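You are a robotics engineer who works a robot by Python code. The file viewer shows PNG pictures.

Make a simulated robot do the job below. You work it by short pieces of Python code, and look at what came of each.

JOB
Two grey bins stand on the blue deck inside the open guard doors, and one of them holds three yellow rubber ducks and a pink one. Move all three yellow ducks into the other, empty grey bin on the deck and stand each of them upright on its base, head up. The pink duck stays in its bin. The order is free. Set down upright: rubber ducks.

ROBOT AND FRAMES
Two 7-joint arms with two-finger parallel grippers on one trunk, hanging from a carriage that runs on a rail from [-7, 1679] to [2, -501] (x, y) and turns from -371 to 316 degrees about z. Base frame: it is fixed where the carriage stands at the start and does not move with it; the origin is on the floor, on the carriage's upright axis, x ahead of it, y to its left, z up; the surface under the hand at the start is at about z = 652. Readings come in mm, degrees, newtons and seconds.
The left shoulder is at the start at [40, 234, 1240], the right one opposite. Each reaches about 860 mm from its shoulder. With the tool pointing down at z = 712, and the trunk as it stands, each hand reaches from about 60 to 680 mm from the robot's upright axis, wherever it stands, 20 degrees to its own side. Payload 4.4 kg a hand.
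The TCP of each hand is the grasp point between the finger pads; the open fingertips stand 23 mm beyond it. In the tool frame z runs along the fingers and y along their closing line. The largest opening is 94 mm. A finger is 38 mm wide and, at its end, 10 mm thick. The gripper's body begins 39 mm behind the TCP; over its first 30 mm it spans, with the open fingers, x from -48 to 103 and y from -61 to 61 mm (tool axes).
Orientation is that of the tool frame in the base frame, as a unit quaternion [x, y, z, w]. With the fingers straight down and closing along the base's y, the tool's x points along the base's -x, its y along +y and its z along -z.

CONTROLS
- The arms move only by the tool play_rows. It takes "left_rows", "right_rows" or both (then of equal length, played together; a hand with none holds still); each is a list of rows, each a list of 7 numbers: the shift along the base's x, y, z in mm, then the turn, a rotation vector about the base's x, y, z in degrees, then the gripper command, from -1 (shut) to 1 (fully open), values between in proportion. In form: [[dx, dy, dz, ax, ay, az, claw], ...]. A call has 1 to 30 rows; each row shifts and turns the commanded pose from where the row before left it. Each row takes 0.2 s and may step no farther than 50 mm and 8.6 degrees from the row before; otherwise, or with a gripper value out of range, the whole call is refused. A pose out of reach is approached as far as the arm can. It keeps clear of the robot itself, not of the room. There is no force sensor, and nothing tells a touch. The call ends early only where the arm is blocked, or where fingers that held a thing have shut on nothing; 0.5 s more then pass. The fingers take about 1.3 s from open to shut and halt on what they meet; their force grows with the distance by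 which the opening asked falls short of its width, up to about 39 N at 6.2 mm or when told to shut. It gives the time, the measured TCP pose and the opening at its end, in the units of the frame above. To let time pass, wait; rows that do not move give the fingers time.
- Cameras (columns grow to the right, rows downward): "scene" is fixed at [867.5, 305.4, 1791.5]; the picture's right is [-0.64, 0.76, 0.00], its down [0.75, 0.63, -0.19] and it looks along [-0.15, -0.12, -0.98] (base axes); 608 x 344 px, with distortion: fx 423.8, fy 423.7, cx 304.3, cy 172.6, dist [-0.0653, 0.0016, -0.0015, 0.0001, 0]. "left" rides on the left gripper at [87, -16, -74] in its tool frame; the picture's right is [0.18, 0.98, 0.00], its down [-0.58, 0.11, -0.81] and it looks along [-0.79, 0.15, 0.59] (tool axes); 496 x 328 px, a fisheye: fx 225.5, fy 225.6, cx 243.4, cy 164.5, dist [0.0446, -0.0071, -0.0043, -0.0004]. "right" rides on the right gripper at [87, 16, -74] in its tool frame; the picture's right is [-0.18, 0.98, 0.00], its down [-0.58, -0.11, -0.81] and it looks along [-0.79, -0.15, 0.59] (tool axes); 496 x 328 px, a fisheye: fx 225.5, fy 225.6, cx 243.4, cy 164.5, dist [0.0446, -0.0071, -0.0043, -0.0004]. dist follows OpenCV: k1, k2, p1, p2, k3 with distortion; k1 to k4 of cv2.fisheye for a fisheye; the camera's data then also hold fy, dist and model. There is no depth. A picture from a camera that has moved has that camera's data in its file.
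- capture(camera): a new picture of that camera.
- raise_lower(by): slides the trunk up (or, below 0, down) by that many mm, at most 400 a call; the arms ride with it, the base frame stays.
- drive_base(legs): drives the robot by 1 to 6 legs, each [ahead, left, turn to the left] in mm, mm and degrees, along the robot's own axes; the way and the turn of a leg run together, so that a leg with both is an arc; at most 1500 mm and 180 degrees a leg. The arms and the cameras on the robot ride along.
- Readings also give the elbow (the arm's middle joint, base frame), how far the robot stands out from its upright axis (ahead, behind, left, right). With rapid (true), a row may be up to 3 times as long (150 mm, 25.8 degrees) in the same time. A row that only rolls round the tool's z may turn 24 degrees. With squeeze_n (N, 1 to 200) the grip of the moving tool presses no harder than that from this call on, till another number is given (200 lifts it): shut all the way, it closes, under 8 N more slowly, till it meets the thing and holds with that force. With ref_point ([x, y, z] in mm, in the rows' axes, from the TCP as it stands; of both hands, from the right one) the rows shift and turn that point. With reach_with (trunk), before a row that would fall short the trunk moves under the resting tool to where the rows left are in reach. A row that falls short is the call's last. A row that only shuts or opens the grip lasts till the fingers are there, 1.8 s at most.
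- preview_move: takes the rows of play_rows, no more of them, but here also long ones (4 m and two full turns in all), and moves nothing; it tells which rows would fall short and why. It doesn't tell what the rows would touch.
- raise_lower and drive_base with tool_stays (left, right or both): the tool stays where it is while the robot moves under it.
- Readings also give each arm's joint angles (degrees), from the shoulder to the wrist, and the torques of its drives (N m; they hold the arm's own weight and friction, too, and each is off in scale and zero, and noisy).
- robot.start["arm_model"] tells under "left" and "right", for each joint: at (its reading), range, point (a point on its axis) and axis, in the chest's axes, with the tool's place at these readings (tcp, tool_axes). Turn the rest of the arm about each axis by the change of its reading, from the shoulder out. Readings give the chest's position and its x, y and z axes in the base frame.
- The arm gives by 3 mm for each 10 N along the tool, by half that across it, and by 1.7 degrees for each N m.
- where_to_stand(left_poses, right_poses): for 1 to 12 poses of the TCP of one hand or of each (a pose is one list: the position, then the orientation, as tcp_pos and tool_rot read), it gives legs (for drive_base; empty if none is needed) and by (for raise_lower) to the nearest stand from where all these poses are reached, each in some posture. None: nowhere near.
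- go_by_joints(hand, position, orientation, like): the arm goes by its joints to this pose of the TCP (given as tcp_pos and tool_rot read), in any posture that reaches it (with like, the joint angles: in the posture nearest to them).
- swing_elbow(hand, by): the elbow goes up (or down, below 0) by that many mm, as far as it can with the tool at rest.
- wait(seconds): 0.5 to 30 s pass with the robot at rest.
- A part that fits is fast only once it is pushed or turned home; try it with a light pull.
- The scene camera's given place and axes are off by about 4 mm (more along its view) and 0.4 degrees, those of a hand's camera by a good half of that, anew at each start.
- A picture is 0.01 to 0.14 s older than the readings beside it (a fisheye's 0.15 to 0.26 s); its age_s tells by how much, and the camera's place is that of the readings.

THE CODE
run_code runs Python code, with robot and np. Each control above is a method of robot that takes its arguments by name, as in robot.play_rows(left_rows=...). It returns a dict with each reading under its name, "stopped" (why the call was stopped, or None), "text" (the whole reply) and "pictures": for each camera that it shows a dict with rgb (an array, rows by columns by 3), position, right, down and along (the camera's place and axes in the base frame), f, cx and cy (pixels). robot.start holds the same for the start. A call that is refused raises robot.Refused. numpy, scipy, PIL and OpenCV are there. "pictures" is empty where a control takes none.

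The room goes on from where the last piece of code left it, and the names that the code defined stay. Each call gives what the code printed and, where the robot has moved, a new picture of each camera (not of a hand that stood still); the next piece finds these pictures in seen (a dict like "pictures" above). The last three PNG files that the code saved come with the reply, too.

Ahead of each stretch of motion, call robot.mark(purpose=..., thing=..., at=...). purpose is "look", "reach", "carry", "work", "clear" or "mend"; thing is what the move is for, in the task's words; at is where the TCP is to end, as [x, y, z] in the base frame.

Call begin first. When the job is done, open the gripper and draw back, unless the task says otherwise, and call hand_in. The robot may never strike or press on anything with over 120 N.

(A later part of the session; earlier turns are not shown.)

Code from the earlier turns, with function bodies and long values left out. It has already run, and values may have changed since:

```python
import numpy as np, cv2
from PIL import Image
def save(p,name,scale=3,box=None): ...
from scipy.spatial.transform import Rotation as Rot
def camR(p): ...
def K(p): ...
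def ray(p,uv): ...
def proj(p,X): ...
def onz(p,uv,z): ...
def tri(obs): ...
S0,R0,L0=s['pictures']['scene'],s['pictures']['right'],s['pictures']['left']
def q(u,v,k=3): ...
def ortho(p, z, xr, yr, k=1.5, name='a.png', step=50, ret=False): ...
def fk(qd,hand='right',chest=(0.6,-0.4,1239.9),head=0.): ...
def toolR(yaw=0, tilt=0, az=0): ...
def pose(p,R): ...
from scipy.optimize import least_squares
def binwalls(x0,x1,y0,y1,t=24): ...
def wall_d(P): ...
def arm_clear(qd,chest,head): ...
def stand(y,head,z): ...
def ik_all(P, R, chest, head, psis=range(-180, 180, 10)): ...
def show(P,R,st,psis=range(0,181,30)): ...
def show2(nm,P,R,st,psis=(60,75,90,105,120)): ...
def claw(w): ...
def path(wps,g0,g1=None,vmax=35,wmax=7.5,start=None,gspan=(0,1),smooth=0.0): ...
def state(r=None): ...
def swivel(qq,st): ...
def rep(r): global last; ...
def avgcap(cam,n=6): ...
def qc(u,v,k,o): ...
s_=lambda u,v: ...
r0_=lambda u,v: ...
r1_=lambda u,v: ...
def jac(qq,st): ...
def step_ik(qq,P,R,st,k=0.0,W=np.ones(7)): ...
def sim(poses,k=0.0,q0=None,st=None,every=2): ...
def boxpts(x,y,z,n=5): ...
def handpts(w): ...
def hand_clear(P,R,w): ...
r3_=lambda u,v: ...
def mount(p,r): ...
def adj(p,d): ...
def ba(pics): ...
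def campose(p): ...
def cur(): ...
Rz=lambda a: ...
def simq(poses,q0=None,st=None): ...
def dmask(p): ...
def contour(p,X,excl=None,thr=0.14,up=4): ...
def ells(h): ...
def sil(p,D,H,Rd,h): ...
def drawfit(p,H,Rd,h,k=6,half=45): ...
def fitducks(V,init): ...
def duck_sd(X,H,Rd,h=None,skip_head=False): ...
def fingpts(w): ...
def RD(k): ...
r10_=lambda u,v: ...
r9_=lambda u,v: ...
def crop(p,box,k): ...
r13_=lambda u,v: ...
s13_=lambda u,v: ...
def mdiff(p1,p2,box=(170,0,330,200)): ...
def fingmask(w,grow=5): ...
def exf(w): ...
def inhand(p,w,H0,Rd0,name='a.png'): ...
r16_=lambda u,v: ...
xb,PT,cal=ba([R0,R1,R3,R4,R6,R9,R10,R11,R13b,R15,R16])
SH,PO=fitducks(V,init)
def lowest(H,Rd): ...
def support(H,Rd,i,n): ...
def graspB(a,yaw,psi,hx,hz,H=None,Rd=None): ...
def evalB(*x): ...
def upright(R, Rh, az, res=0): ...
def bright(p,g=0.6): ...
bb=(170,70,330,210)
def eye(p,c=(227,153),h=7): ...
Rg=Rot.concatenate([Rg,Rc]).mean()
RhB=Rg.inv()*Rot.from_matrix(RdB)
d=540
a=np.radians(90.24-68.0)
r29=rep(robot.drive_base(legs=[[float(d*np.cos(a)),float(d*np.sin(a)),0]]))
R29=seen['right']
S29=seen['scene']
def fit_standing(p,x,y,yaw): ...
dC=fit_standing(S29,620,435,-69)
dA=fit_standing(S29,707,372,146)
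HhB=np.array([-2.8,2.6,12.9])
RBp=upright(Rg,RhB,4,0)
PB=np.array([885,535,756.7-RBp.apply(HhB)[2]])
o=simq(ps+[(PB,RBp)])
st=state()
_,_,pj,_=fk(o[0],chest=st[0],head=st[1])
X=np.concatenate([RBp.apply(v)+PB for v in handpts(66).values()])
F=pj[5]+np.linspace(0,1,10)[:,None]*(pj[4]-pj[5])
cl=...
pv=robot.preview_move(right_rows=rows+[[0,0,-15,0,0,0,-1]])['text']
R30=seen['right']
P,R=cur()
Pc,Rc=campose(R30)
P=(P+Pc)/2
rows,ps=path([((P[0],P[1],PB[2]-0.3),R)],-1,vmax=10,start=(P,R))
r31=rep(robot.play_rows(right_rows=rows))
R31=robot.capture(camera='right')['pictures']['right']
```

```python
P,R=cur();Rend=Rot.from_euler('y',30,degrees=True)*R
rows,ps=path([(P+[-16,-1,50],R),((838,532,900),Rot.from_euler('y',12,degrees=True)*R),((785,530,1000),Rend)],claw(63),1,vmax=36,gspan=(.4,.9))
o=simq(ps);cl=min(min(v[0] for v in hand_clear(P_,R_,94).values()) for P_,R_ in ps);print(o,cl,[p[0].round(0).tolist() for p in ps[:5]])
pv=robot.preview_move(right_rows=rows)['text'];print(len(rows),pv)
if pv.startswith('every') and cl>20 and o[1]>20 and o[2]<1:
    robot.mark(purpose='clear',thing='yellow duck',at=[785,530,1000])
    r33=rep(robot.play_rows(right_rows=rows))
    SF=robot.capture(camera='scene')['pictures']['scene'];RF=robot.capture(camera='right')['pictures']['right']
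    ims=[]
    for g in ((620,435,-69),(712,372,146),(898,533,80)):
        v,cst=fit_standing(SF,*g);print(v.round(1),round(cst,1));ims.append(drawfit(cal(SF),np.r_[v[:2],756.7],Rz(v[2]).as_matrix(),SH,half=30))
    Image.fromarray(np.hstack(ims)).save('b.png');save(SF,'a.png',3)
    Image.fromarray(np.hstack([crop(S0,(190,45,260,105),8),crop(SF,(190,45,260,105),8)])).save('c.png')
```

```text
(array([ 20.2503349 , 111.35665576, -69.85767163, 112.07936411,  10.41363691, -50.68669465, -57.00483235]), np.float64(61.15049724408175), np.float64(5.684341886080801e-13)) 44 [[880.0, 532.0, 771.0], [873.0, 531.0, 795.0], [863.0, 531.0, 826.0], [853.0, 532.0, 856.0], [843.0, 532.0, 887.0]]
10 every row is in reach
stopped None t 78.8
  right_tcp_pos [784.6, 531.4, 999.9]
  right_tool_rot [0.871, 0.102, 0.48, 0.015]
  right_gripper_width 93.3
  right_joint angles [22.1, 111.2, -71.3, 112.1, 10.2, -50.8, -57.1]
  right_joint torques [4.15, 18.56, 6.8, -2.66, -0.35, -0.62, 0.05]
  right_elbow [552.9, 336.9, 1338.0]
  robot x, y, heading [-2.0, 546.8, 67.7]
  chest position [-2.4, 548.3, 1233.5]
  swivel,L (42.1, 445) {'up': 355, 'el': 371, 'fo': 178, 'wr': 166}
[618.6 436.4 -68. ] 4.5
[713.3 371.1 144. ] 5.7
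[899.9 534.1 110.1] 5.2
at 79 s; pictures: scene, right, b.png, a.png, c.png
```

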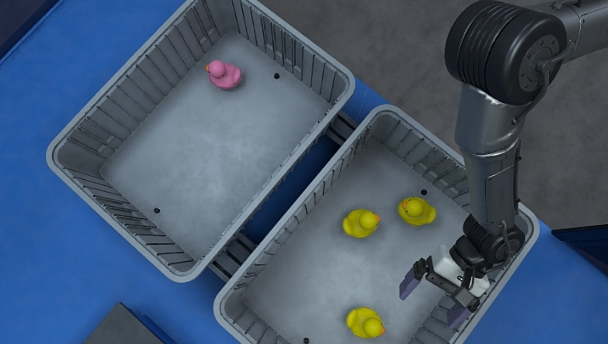

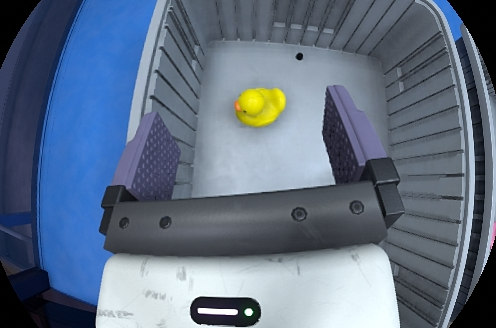

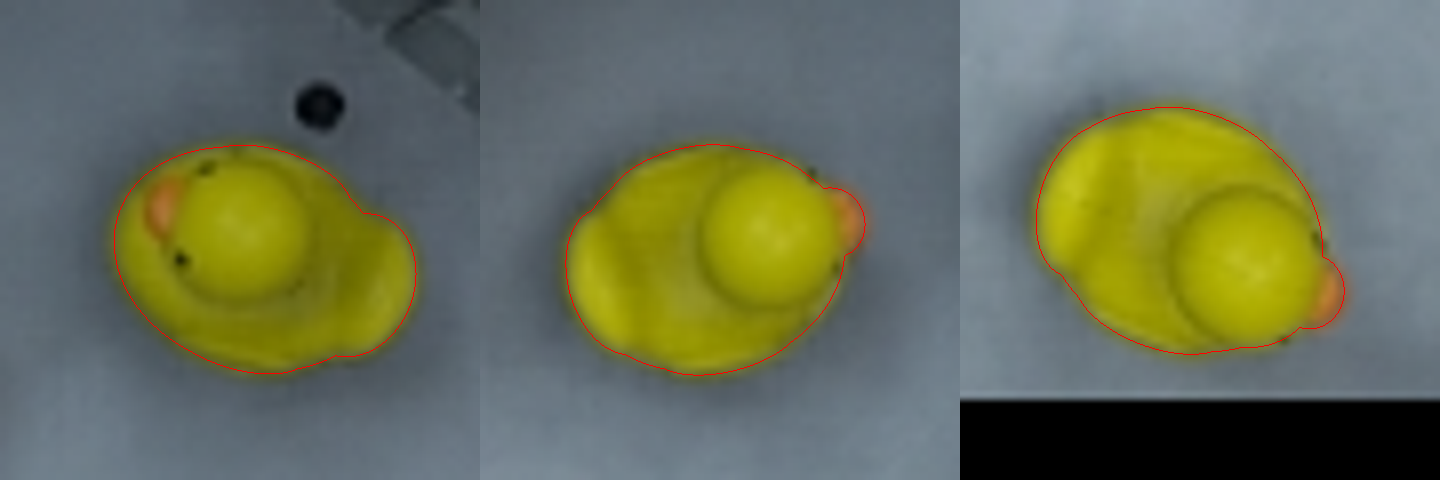

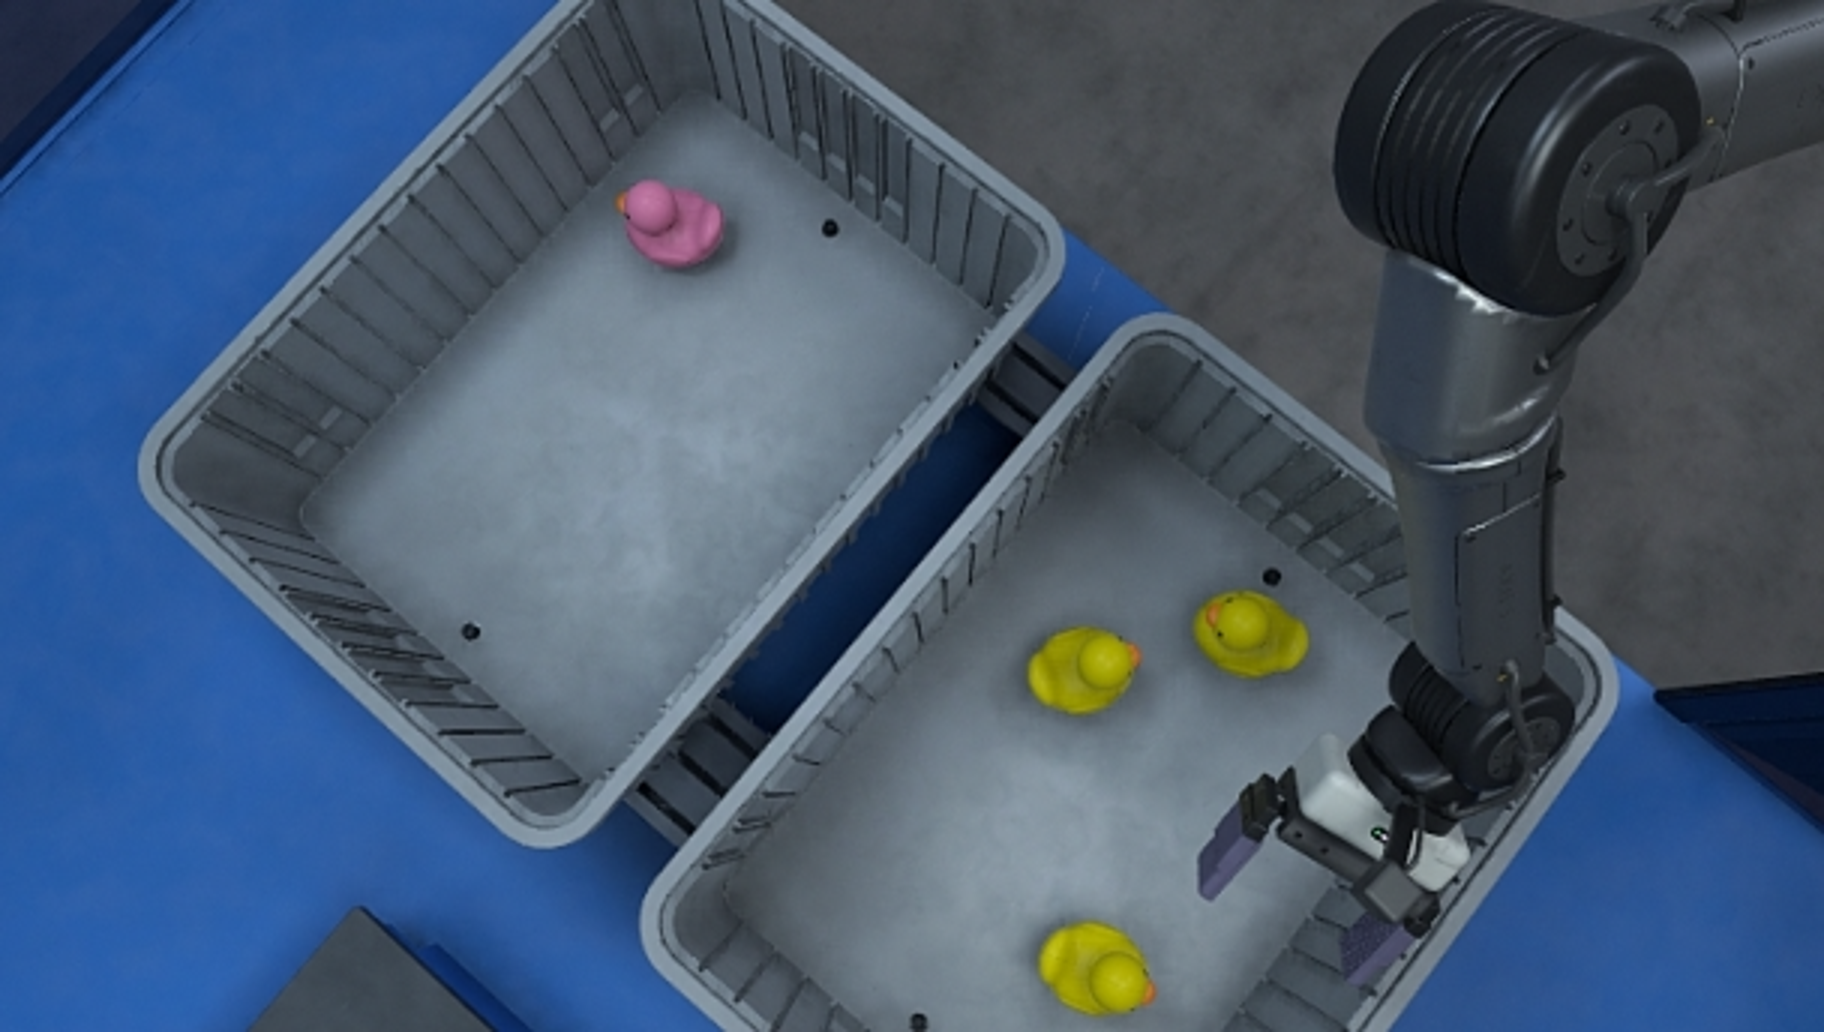

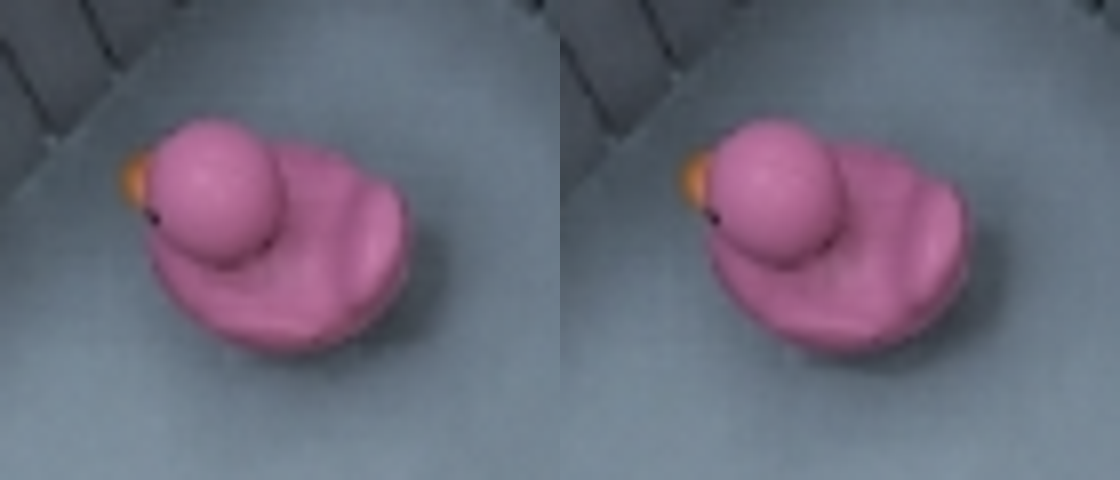

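Request:
hand_in()

```text
Handed in.
```

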